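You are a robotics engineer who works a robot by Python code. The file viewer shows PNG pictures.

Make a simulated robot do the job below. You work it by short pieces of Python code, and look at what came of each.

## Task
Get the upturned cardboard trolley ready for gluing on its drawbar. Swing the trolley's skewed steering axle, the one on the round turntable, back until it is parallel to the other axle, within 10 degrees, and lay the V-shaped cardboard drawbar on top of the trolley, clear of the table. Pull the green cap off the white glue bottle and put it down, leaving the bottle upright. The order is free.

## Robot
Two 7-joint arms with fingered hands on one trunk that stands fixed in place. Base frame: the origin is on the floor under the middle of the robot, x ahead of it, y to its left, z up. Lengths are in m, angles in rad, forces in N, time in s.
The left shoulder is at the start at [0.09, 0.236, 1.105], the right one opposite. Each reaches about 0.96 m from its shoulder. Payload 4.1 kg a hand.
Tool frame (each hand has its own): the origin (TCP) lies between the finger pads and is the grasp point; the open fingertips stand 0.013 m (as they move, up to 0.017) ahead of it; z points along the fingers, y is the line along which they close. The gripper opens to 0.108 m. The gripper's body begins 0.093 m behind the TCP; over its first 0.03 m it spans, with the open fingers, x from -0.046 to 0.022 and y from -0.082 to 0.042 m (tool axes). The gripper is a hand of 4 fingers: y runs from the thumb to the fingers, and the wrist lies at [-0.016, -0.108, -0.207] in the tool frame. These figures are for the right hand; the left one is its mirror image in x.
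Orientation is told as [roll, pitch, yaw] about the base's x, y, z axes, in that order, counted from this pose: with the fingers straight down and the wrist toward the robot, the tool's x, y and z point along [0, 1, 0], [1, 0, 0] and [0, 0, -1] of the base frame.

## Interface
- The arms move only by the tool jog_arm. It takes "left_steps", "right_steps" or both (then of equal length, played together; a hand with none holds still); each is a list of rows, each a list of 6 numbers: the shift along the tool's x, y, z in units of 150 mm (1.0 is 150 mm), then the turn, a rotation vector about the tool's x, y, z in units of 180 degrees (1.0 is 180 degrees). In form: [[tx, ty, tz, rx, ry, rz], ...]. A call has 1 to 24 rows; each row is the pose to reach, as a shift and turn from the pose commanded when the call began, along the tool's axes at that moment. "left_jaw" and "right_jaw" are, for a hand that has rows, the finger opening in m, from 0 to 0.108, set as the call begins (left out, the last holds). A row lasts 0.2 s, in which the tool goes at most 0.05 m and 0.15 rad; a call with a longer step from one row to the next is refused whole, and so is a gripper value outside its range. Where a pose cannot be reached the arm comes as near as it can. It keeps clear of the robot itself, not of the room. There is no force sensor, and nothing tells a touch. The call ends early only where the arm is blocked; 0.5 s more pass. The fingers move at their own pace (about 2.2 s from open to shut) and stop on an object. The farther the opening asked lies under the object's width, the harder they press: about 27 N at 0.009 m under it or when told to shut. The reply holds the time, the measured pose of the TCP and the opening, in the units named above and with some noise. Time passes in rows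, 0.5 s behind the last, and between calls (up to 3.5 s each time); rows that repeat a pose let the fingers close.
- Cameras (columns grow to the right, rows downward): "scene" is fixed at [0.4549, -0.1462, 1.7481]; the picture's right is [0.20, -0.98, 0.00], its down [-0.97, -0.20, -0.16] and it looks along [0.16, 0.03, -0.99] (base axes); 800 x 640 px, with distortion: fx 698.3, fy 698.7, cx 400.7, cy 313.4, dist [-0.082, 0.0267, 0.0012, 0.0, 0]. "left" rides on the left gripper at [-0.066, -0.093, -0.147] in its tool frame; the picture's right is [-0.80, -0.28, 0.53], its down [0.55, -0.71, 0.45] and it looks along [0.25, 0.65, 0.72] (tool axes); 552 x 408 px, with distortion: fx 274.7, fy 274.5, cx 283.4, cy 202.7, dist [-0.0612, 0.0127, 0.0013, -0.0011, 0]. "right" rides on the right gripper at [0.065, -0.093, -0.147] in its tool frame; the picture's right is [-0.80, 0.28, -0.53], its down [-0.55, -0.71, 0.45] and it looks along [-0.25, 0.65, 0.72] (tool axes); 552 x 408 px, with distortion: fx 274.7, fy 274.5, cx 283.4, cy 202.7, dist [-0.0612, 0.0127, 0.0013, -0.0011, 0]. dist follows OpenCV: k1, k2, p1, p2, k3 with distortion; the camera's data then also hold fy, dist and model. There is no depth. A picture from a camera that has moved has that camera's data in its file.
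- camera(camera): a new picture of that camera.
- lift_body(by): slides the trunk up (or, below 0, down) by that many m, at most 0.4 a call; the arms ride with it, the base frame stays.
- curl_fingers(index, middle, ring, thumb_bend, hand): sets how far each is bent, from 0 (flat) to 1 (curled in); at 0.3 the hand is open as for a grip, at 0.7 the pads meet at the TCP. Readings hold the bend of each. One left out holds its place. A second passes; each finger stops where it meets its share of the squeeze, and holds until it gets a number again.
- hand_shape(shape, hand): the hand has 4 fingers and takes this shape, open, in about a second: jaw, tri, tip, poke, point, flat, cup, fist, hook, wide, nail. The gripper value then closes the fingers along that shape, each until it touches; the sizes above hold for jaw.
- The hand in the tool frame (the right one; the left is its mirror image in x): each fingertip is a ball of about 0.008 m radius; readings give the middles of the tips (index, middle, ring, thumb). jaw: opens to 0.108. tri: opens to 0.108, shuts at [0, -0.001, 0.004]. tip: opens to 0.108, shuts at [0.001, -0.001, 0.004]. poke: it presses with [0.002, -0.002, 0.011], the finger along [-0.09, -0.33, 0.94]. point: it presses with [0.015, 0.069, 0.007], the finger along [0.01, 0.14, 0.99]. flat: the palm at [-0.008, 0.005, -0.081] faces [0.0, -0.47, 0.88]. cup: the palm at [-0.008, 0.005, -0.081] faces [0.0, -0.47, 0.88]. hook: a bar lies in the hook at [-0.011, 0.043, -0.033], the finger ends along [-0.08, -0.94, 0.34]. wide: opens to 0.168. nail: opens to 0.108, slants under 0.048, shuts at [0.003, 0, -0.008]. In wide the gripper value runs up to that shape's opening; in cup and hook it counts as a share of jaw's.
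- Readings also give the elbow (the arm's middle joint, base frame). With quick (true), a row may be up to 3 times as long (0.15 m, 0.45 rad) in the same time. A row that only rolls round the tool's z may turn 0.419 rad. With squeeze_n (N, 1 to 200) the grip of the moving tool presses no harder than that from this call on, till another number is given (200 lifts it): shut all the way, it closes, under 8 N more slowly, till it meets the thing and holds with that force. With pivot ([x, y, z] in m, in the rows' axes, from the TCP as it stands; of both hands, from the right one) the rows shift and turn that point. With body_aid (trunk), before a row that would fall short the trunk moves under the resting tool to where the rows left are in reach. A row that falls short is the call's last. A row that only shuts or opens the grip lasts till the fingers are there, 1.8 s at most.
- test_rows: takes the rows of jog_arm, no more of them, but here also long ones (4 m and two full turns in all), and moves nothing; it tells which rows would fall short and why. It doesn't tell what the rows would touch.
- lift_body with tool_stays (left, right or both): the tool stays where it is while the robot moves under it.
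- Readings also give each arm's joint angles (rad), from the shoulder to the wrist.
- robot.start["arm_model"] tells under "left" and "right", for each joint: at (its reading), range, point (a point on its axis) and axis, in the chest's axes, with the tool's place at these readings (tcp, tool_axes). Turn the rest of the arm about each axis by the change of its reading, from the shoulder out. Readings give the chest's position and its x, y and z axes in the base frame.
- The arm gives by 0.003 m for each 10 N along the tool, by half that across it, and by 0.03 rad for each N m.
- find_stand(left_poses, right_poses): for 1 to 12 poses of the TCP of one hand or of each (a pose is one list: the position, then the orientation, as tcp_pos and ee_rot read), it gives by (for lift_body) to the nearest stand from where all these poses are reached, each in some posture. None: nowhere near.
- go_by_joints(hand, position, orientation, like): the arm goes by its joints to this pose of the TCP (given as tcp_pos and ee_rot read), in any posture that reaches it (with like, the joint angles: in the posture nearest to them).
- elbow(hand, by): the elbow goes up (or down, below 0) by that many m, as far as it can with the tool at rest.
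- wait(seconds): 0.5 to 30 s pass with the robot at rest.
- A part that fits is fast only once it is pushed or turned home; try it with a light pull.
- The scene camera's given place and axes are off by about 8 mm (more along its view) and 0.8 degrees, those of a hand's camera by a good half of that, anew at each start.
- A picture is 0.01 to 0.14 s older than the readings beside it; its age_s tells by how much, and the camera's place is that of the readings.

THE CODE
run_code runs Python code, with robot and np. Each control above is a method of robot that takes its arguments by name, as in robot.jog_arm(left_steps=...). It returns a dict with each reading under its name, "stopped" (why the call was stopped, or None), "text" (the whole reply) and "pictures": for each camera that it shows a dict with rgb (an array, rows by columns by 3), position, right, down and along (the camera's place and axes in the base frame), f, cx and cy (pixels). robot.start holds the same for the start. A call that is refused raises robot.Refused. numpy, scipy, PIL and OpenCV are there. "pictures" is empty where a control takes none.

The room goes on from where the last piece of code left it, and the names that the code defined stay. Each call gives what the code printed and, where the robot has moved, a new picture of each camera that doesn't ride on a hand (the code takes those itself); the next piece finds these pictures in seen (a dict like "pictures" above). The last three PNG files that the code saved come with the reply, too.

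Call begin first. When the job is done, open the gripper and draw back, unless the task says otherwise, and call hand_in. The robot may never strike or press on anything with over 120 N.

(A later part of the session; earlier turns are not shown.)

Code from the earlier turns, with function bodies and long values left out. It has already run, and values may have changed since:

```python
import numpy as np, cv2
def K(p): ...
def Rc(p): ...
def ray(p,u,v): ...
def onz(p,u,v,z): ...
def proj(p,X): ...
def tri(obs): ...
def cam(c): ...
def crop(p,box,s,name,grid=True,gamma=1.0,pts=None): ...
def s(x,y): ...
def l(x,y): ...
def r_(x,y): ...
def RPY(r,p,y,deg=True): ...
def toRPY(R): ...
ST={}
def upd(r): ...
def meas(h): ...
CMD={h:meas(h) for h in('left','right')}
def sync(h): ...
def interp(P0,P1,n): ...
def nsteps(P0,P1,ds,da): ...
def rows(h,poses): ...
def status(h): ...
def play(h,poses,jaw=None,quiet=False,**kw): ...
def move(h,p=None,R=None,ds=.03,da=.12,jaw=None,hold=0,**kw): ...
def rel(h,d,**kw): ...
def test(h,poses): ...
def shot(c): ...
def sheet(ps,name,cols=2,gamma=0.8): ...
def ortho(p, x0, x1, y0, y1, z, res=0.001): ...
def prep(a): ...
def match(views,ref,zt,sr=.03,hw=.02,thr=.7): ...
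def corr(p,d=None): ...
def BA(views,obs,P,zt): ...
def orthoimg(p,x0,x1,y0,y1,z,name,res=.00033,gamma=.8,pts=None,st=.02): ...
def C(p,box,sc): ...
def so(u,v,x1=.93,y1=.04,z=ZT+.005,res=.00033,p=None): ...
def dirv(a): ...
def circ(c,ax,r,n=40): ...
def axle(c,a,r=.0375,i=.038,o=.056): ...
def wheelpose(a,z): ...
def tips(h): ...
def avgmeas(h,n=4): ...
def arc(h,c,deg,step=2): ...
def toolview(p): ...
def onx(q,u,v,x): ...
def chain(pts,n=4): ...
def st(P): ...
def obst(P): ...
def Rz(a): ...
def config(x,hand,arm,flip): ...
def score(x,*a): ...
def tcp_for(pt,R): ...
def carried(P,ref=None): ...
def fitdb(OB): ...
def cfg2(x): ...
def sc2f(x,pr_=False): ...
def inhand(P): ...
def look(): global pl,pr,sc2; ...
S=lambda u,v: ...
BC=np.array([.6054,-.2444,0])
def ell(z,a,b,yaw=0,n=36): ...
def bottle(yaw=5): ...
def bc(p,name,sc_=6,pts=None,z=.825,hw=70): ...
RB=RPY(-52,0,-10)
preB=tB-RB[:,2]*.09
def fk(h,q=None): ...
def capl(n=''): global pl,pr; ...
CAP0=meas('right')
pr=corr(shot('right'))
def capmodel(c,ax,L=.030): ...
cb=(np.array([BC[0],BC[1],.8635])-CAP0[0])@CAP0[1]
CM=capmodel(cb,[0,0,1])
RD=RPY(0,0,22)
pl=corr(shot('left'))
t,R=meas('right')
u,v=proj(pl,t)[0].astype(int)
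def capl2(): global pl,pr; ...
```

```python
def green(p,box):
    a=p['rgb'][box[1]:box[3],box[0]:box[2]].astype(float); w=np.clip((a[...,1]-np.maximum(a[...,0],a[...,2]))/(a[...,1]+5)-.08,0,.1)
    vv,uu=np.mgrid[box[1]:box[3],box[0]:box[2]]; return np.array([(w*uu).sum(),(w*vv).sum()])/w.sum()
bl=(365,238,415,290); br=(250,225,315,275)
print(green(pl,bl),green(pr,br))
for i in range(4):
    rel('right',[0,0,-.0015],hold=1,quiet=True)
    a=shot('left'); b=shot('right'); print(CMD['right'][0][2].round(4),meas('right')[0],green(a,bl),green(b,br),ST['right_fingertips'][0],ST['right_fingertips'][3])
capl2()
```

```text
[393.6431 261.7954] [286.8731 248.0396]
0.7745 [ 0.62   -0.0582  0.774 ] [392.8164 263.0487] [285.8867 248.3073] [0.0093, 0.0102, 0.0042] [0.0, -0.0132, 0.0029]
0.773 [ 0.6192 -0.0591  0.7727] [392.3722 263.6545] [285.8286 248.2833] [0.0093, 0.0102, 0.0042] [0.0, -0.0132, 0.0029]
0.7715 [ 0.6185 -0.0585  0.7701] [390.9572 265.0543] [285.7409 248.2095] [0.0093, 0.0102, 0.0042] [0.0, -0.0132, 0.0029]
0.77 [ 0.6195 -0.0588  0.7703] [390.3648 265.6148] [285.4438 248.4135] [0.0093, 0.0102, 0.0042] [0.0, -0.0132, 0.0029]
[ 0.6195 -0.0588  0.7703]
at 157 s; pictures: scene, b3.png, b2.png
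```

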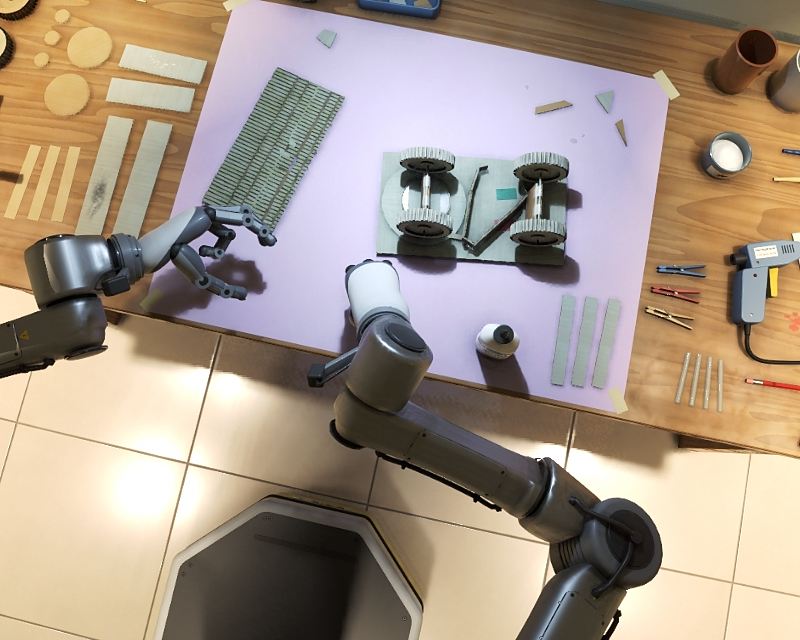

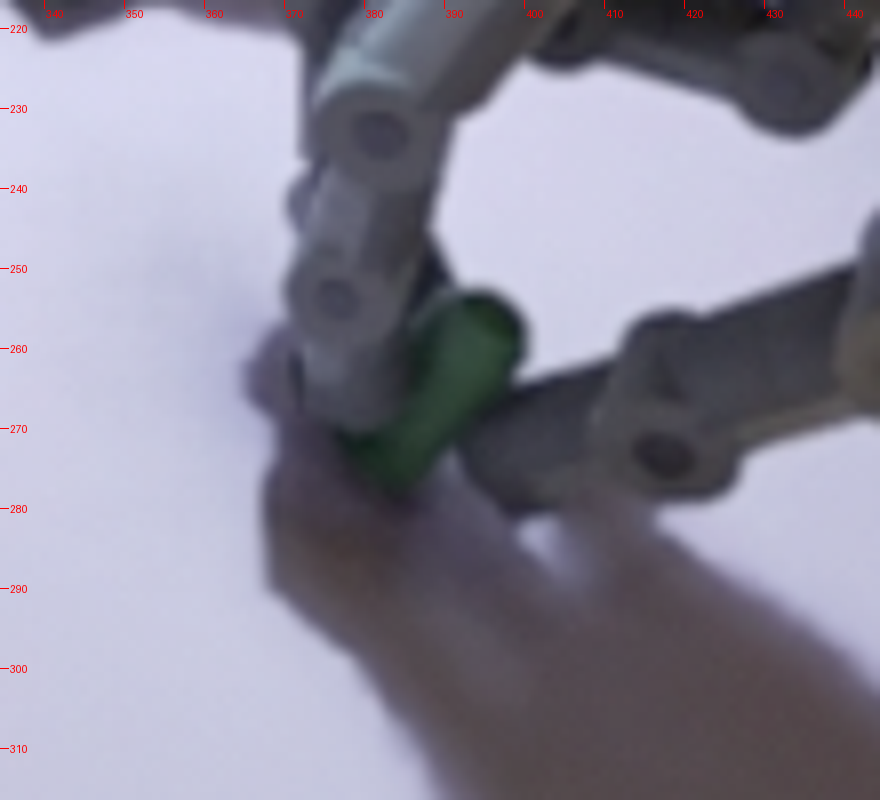

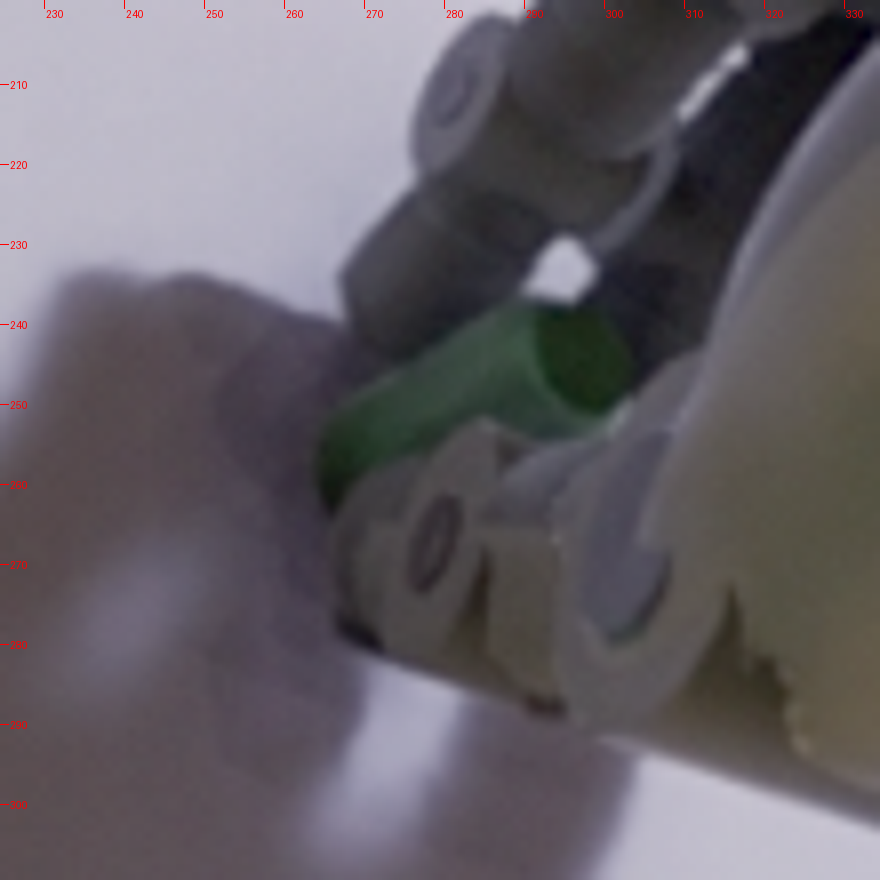

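```python
rel('right',[0,0,-.0012],hold=1,quiet=True)
a=shot('left'); b=shot('right'); print(CMD['right'][0][2].round(4),meas('right')[0],green(a,bl),green(b,br))
play('right',[CMD['right']]*3,jaw=0.0,squeeze_n=3,quiet=True)
play('right',[CMD['right']]*3,jaw=0.018,quiet=True)
a=shot('left'); print(green(a,bl))
play('right',[CMD['right']]*3,jaw=0.04)
capl2()
```

```text
0.7688 [ 0.6187 -0.0595  0.769 ] [390.0907 266.7025] [285.6476 248.332 ]
[389.4302 267.4431]
right pos [ 0.6187 -0.0592  0.7688] rpy [ 0.2  0.3 21.8] err [-1.3  0.8 -0. ] aerr [ 0.1  0.3 -0.2] w 0.0387 q [0.826, 0.641, -0.962, 2.037, 0.557, -1.414, 0.946] elb [0.3715, -0.4091, 0.8877]
[ 0.6187 -0.0592  0.7688]
at 162 s; pictures: scene, b3.png, b2.png
```

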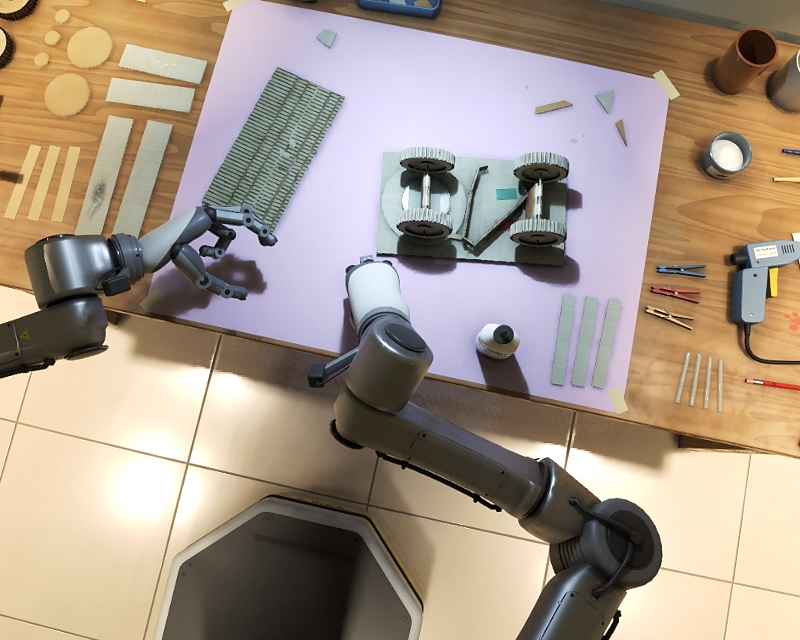

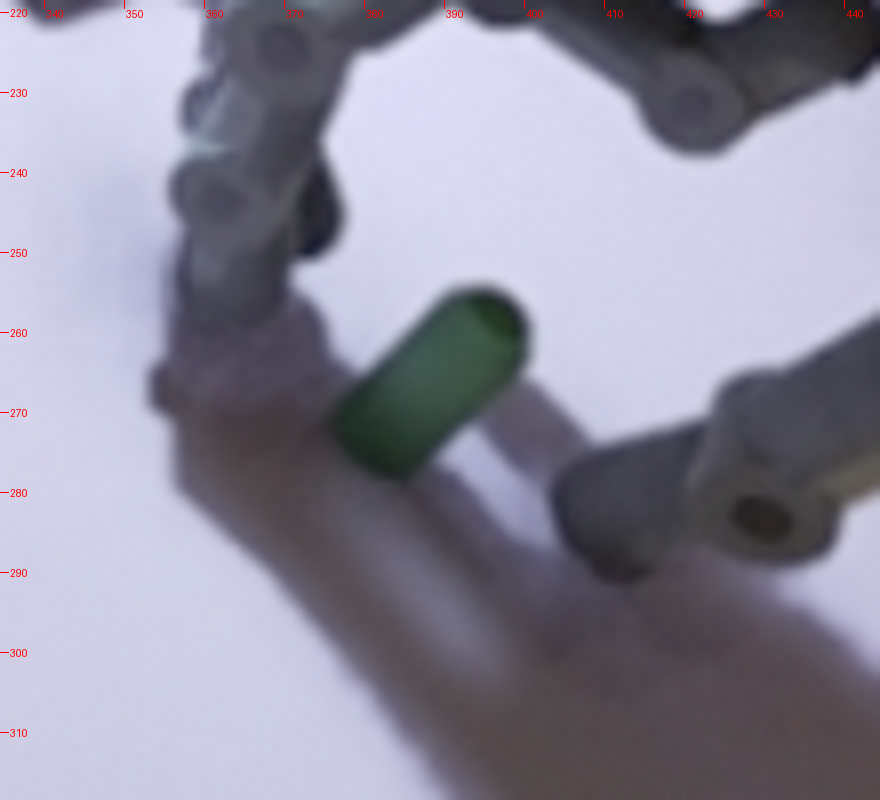

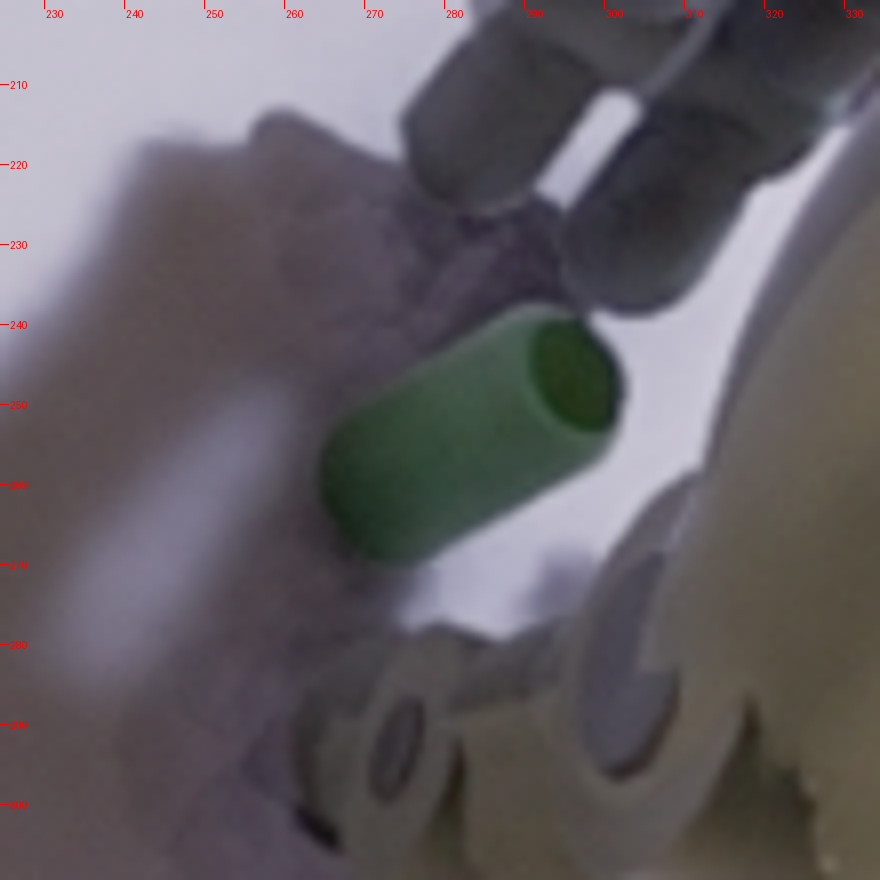

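```python
rel('right',[0,0,.05],ds=.01,quiet=True)
move('right',[.62,-.06,1.0],ds=.03)
move('left',[.60,.18,1.0],RPY(0,0,-25),jaw=.108,squeeze_n=200)
move('right',[.72,-.27,.97],RPY(0,-5,10))
robot.wait(seconds=.5); pr=corr(shot('right'))
u,v=proj(pr,[.79,-.2,.77])[0].astype(int); print(u,v); crop(pr,(max(0,u-130),v-110,u+110,v+110),5,'b1.png',gamma=.7)
print(fk('right')[0])
```

```text
right pos [ 0.6203 -0.0591  1.0002] rpy [ 0.2  0.3 21.8] err [0.3 0.9 0.2] aerr [ 0.1  0.3 -0.2] w 0.0387 q [1.194, 0.691, -0.7, 2.101, 1.0, -1.742, 0.981] elb [0.4328, -0.3895, 1.0238]
left pos [0.6014 0.1782 0.9982] rpy [ -0.3  -0.1 -24.8] err [ 1.4 -1.8 -1.8] aerr [-0.3  0.1  0.2] w 0.1046 q [1.34, 1.253, -1.023, 2.243, 1.272, -1.229, 0.934] elb [0.3287, 0.529, 1.1478]
right pos [ 0.7191 -0.2692  0.9686] rpy [ 0.3 -4.9  9.9] err [-0.9  0.8 -1.4] aerr [ 0.3  0.1 -0.1] w 0.0387 q [0.969, 0.974, -0.565, 1.894, 0.942, -1.454, 0.721] elb [0.3582, -0.4977, 1.0056]
183 239
[[ 0.0703 -0.1647  1.0766]
 [ 0.0883 -0.2355  1.0858]
 [ 0.1622 -0.319   1.0585]
 [ 0.3586 -0.4966  1.0062]
 [ 0.4393 -0.4333  1.0467]
 [ 0.5936 -0.3074  1.169 ]
 [ 0.6299 -0.3009  1.1283]
 [ 0.7153 -0.2692  0.9727]]
at 171 s; pictures: scene, b1.png
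```

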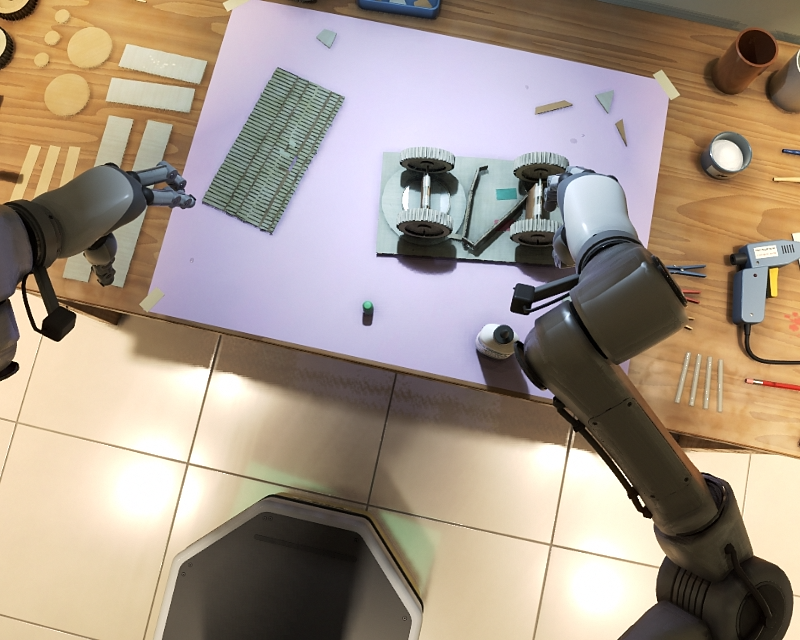

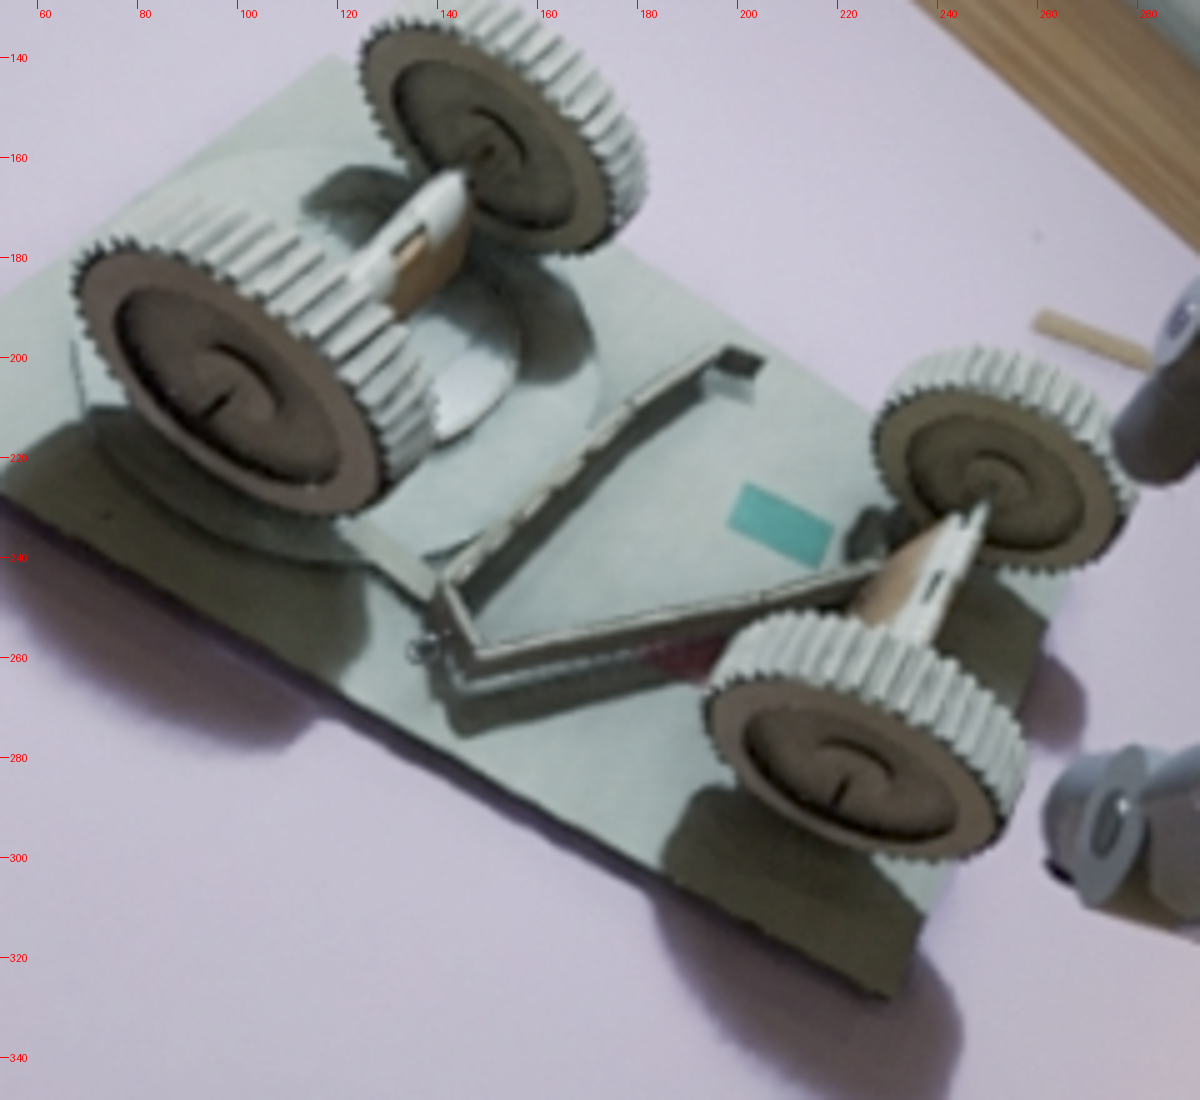

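```python
move('right',[.55,-.40,1.03],RPY(0,-8,15),jaw=.108,squeeze_n=200)
upd(robot.hand_shape(shape='jaw',hand='left')); upd(robot.hand_shape(shape='jaw',hand='right'))
robot.wait(seconds=4)
sc=corr(shot('scene')); pr=corr(shot('right'))
orthoimg(sc,.56,.92,-.36,.0,.812,'o.png',pts=[np.array([.7885,-.1095,0])+dirv(8.3)*k for k in(-.064,0,.04)]+[np.array([.811,-.2633,0])+dirv(8.3)*k for k in(-.064,0,.04)])
crop(pr,(0,70,300,310),4,'b1.png',gamma=.7)
print(ST['left_grip_width'],ST['right_grip_width'])
```

```text
right pos [ 0.5503 -0.3993  1.0308] rpy [-0.1 -8.3 15.1] err [0.3 0.7 0.8] aerr [-0.  -0.3  0.1] w 0.1058 q [0.38, 1.456, 0.094, 2.258, 1.37, -1.309, 0.569] elb [0.1659, -0.6133, 1.0567]
0.1045 0.1055
at 178 s; pictures: scene, o.png, b1.png
```

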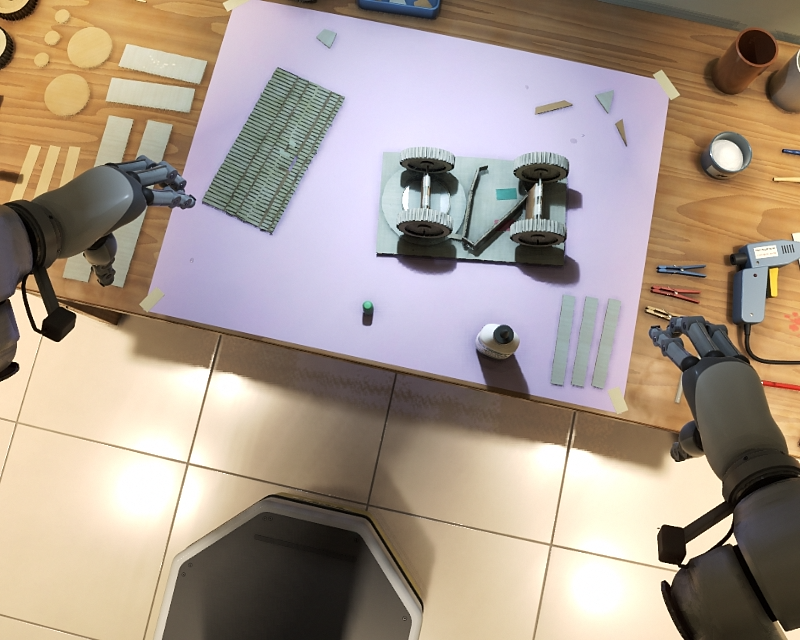

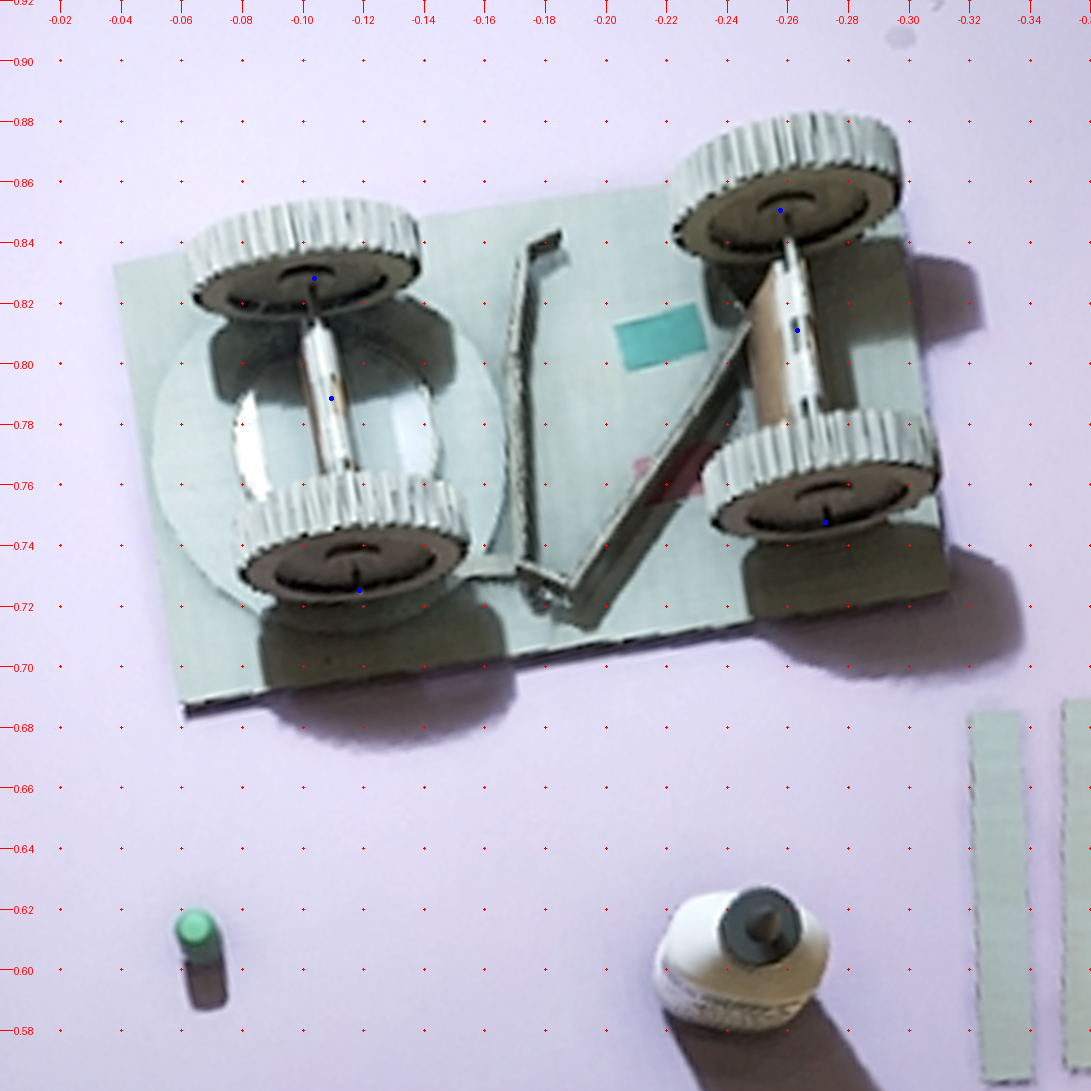

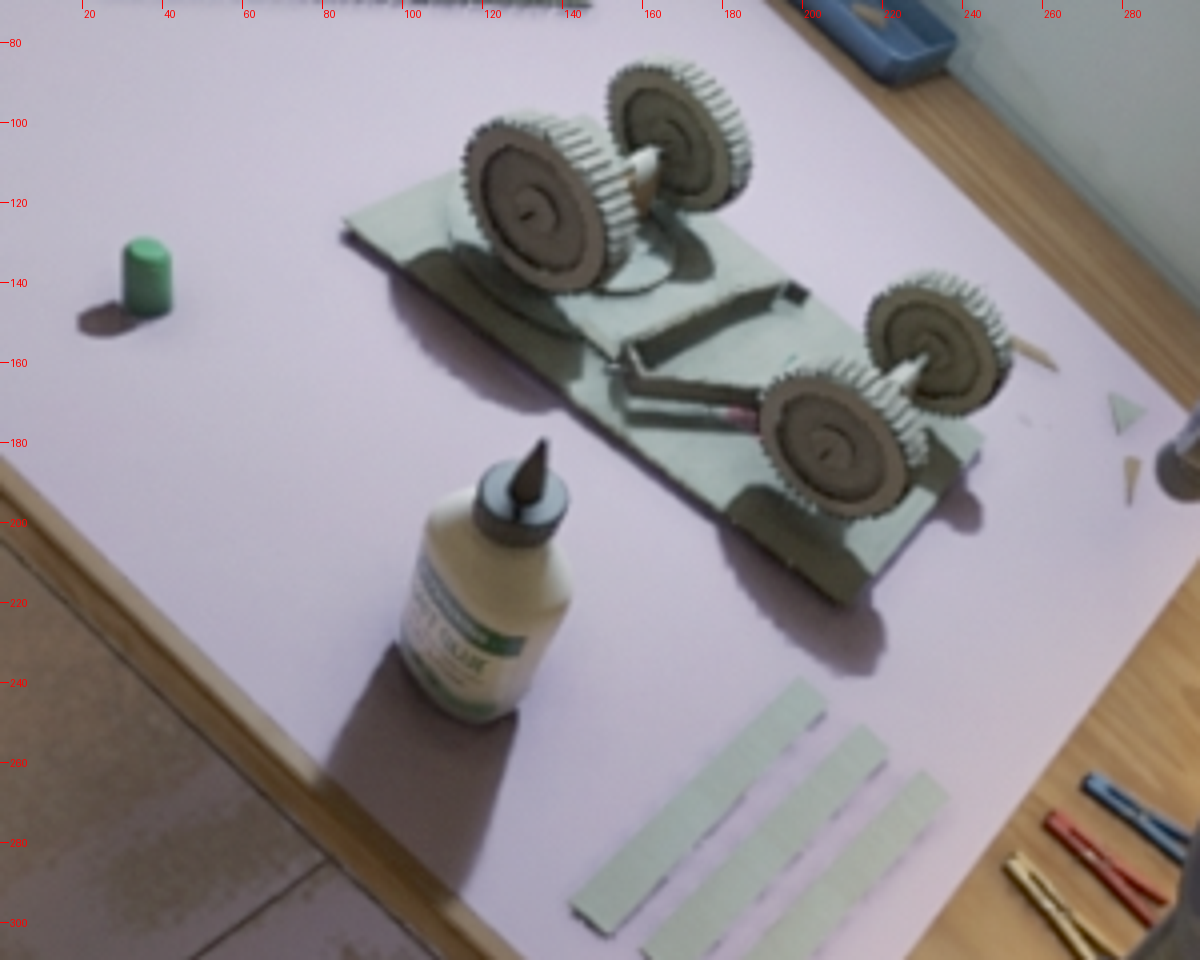

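Request:
hand_in()

```text
Handed in.
```

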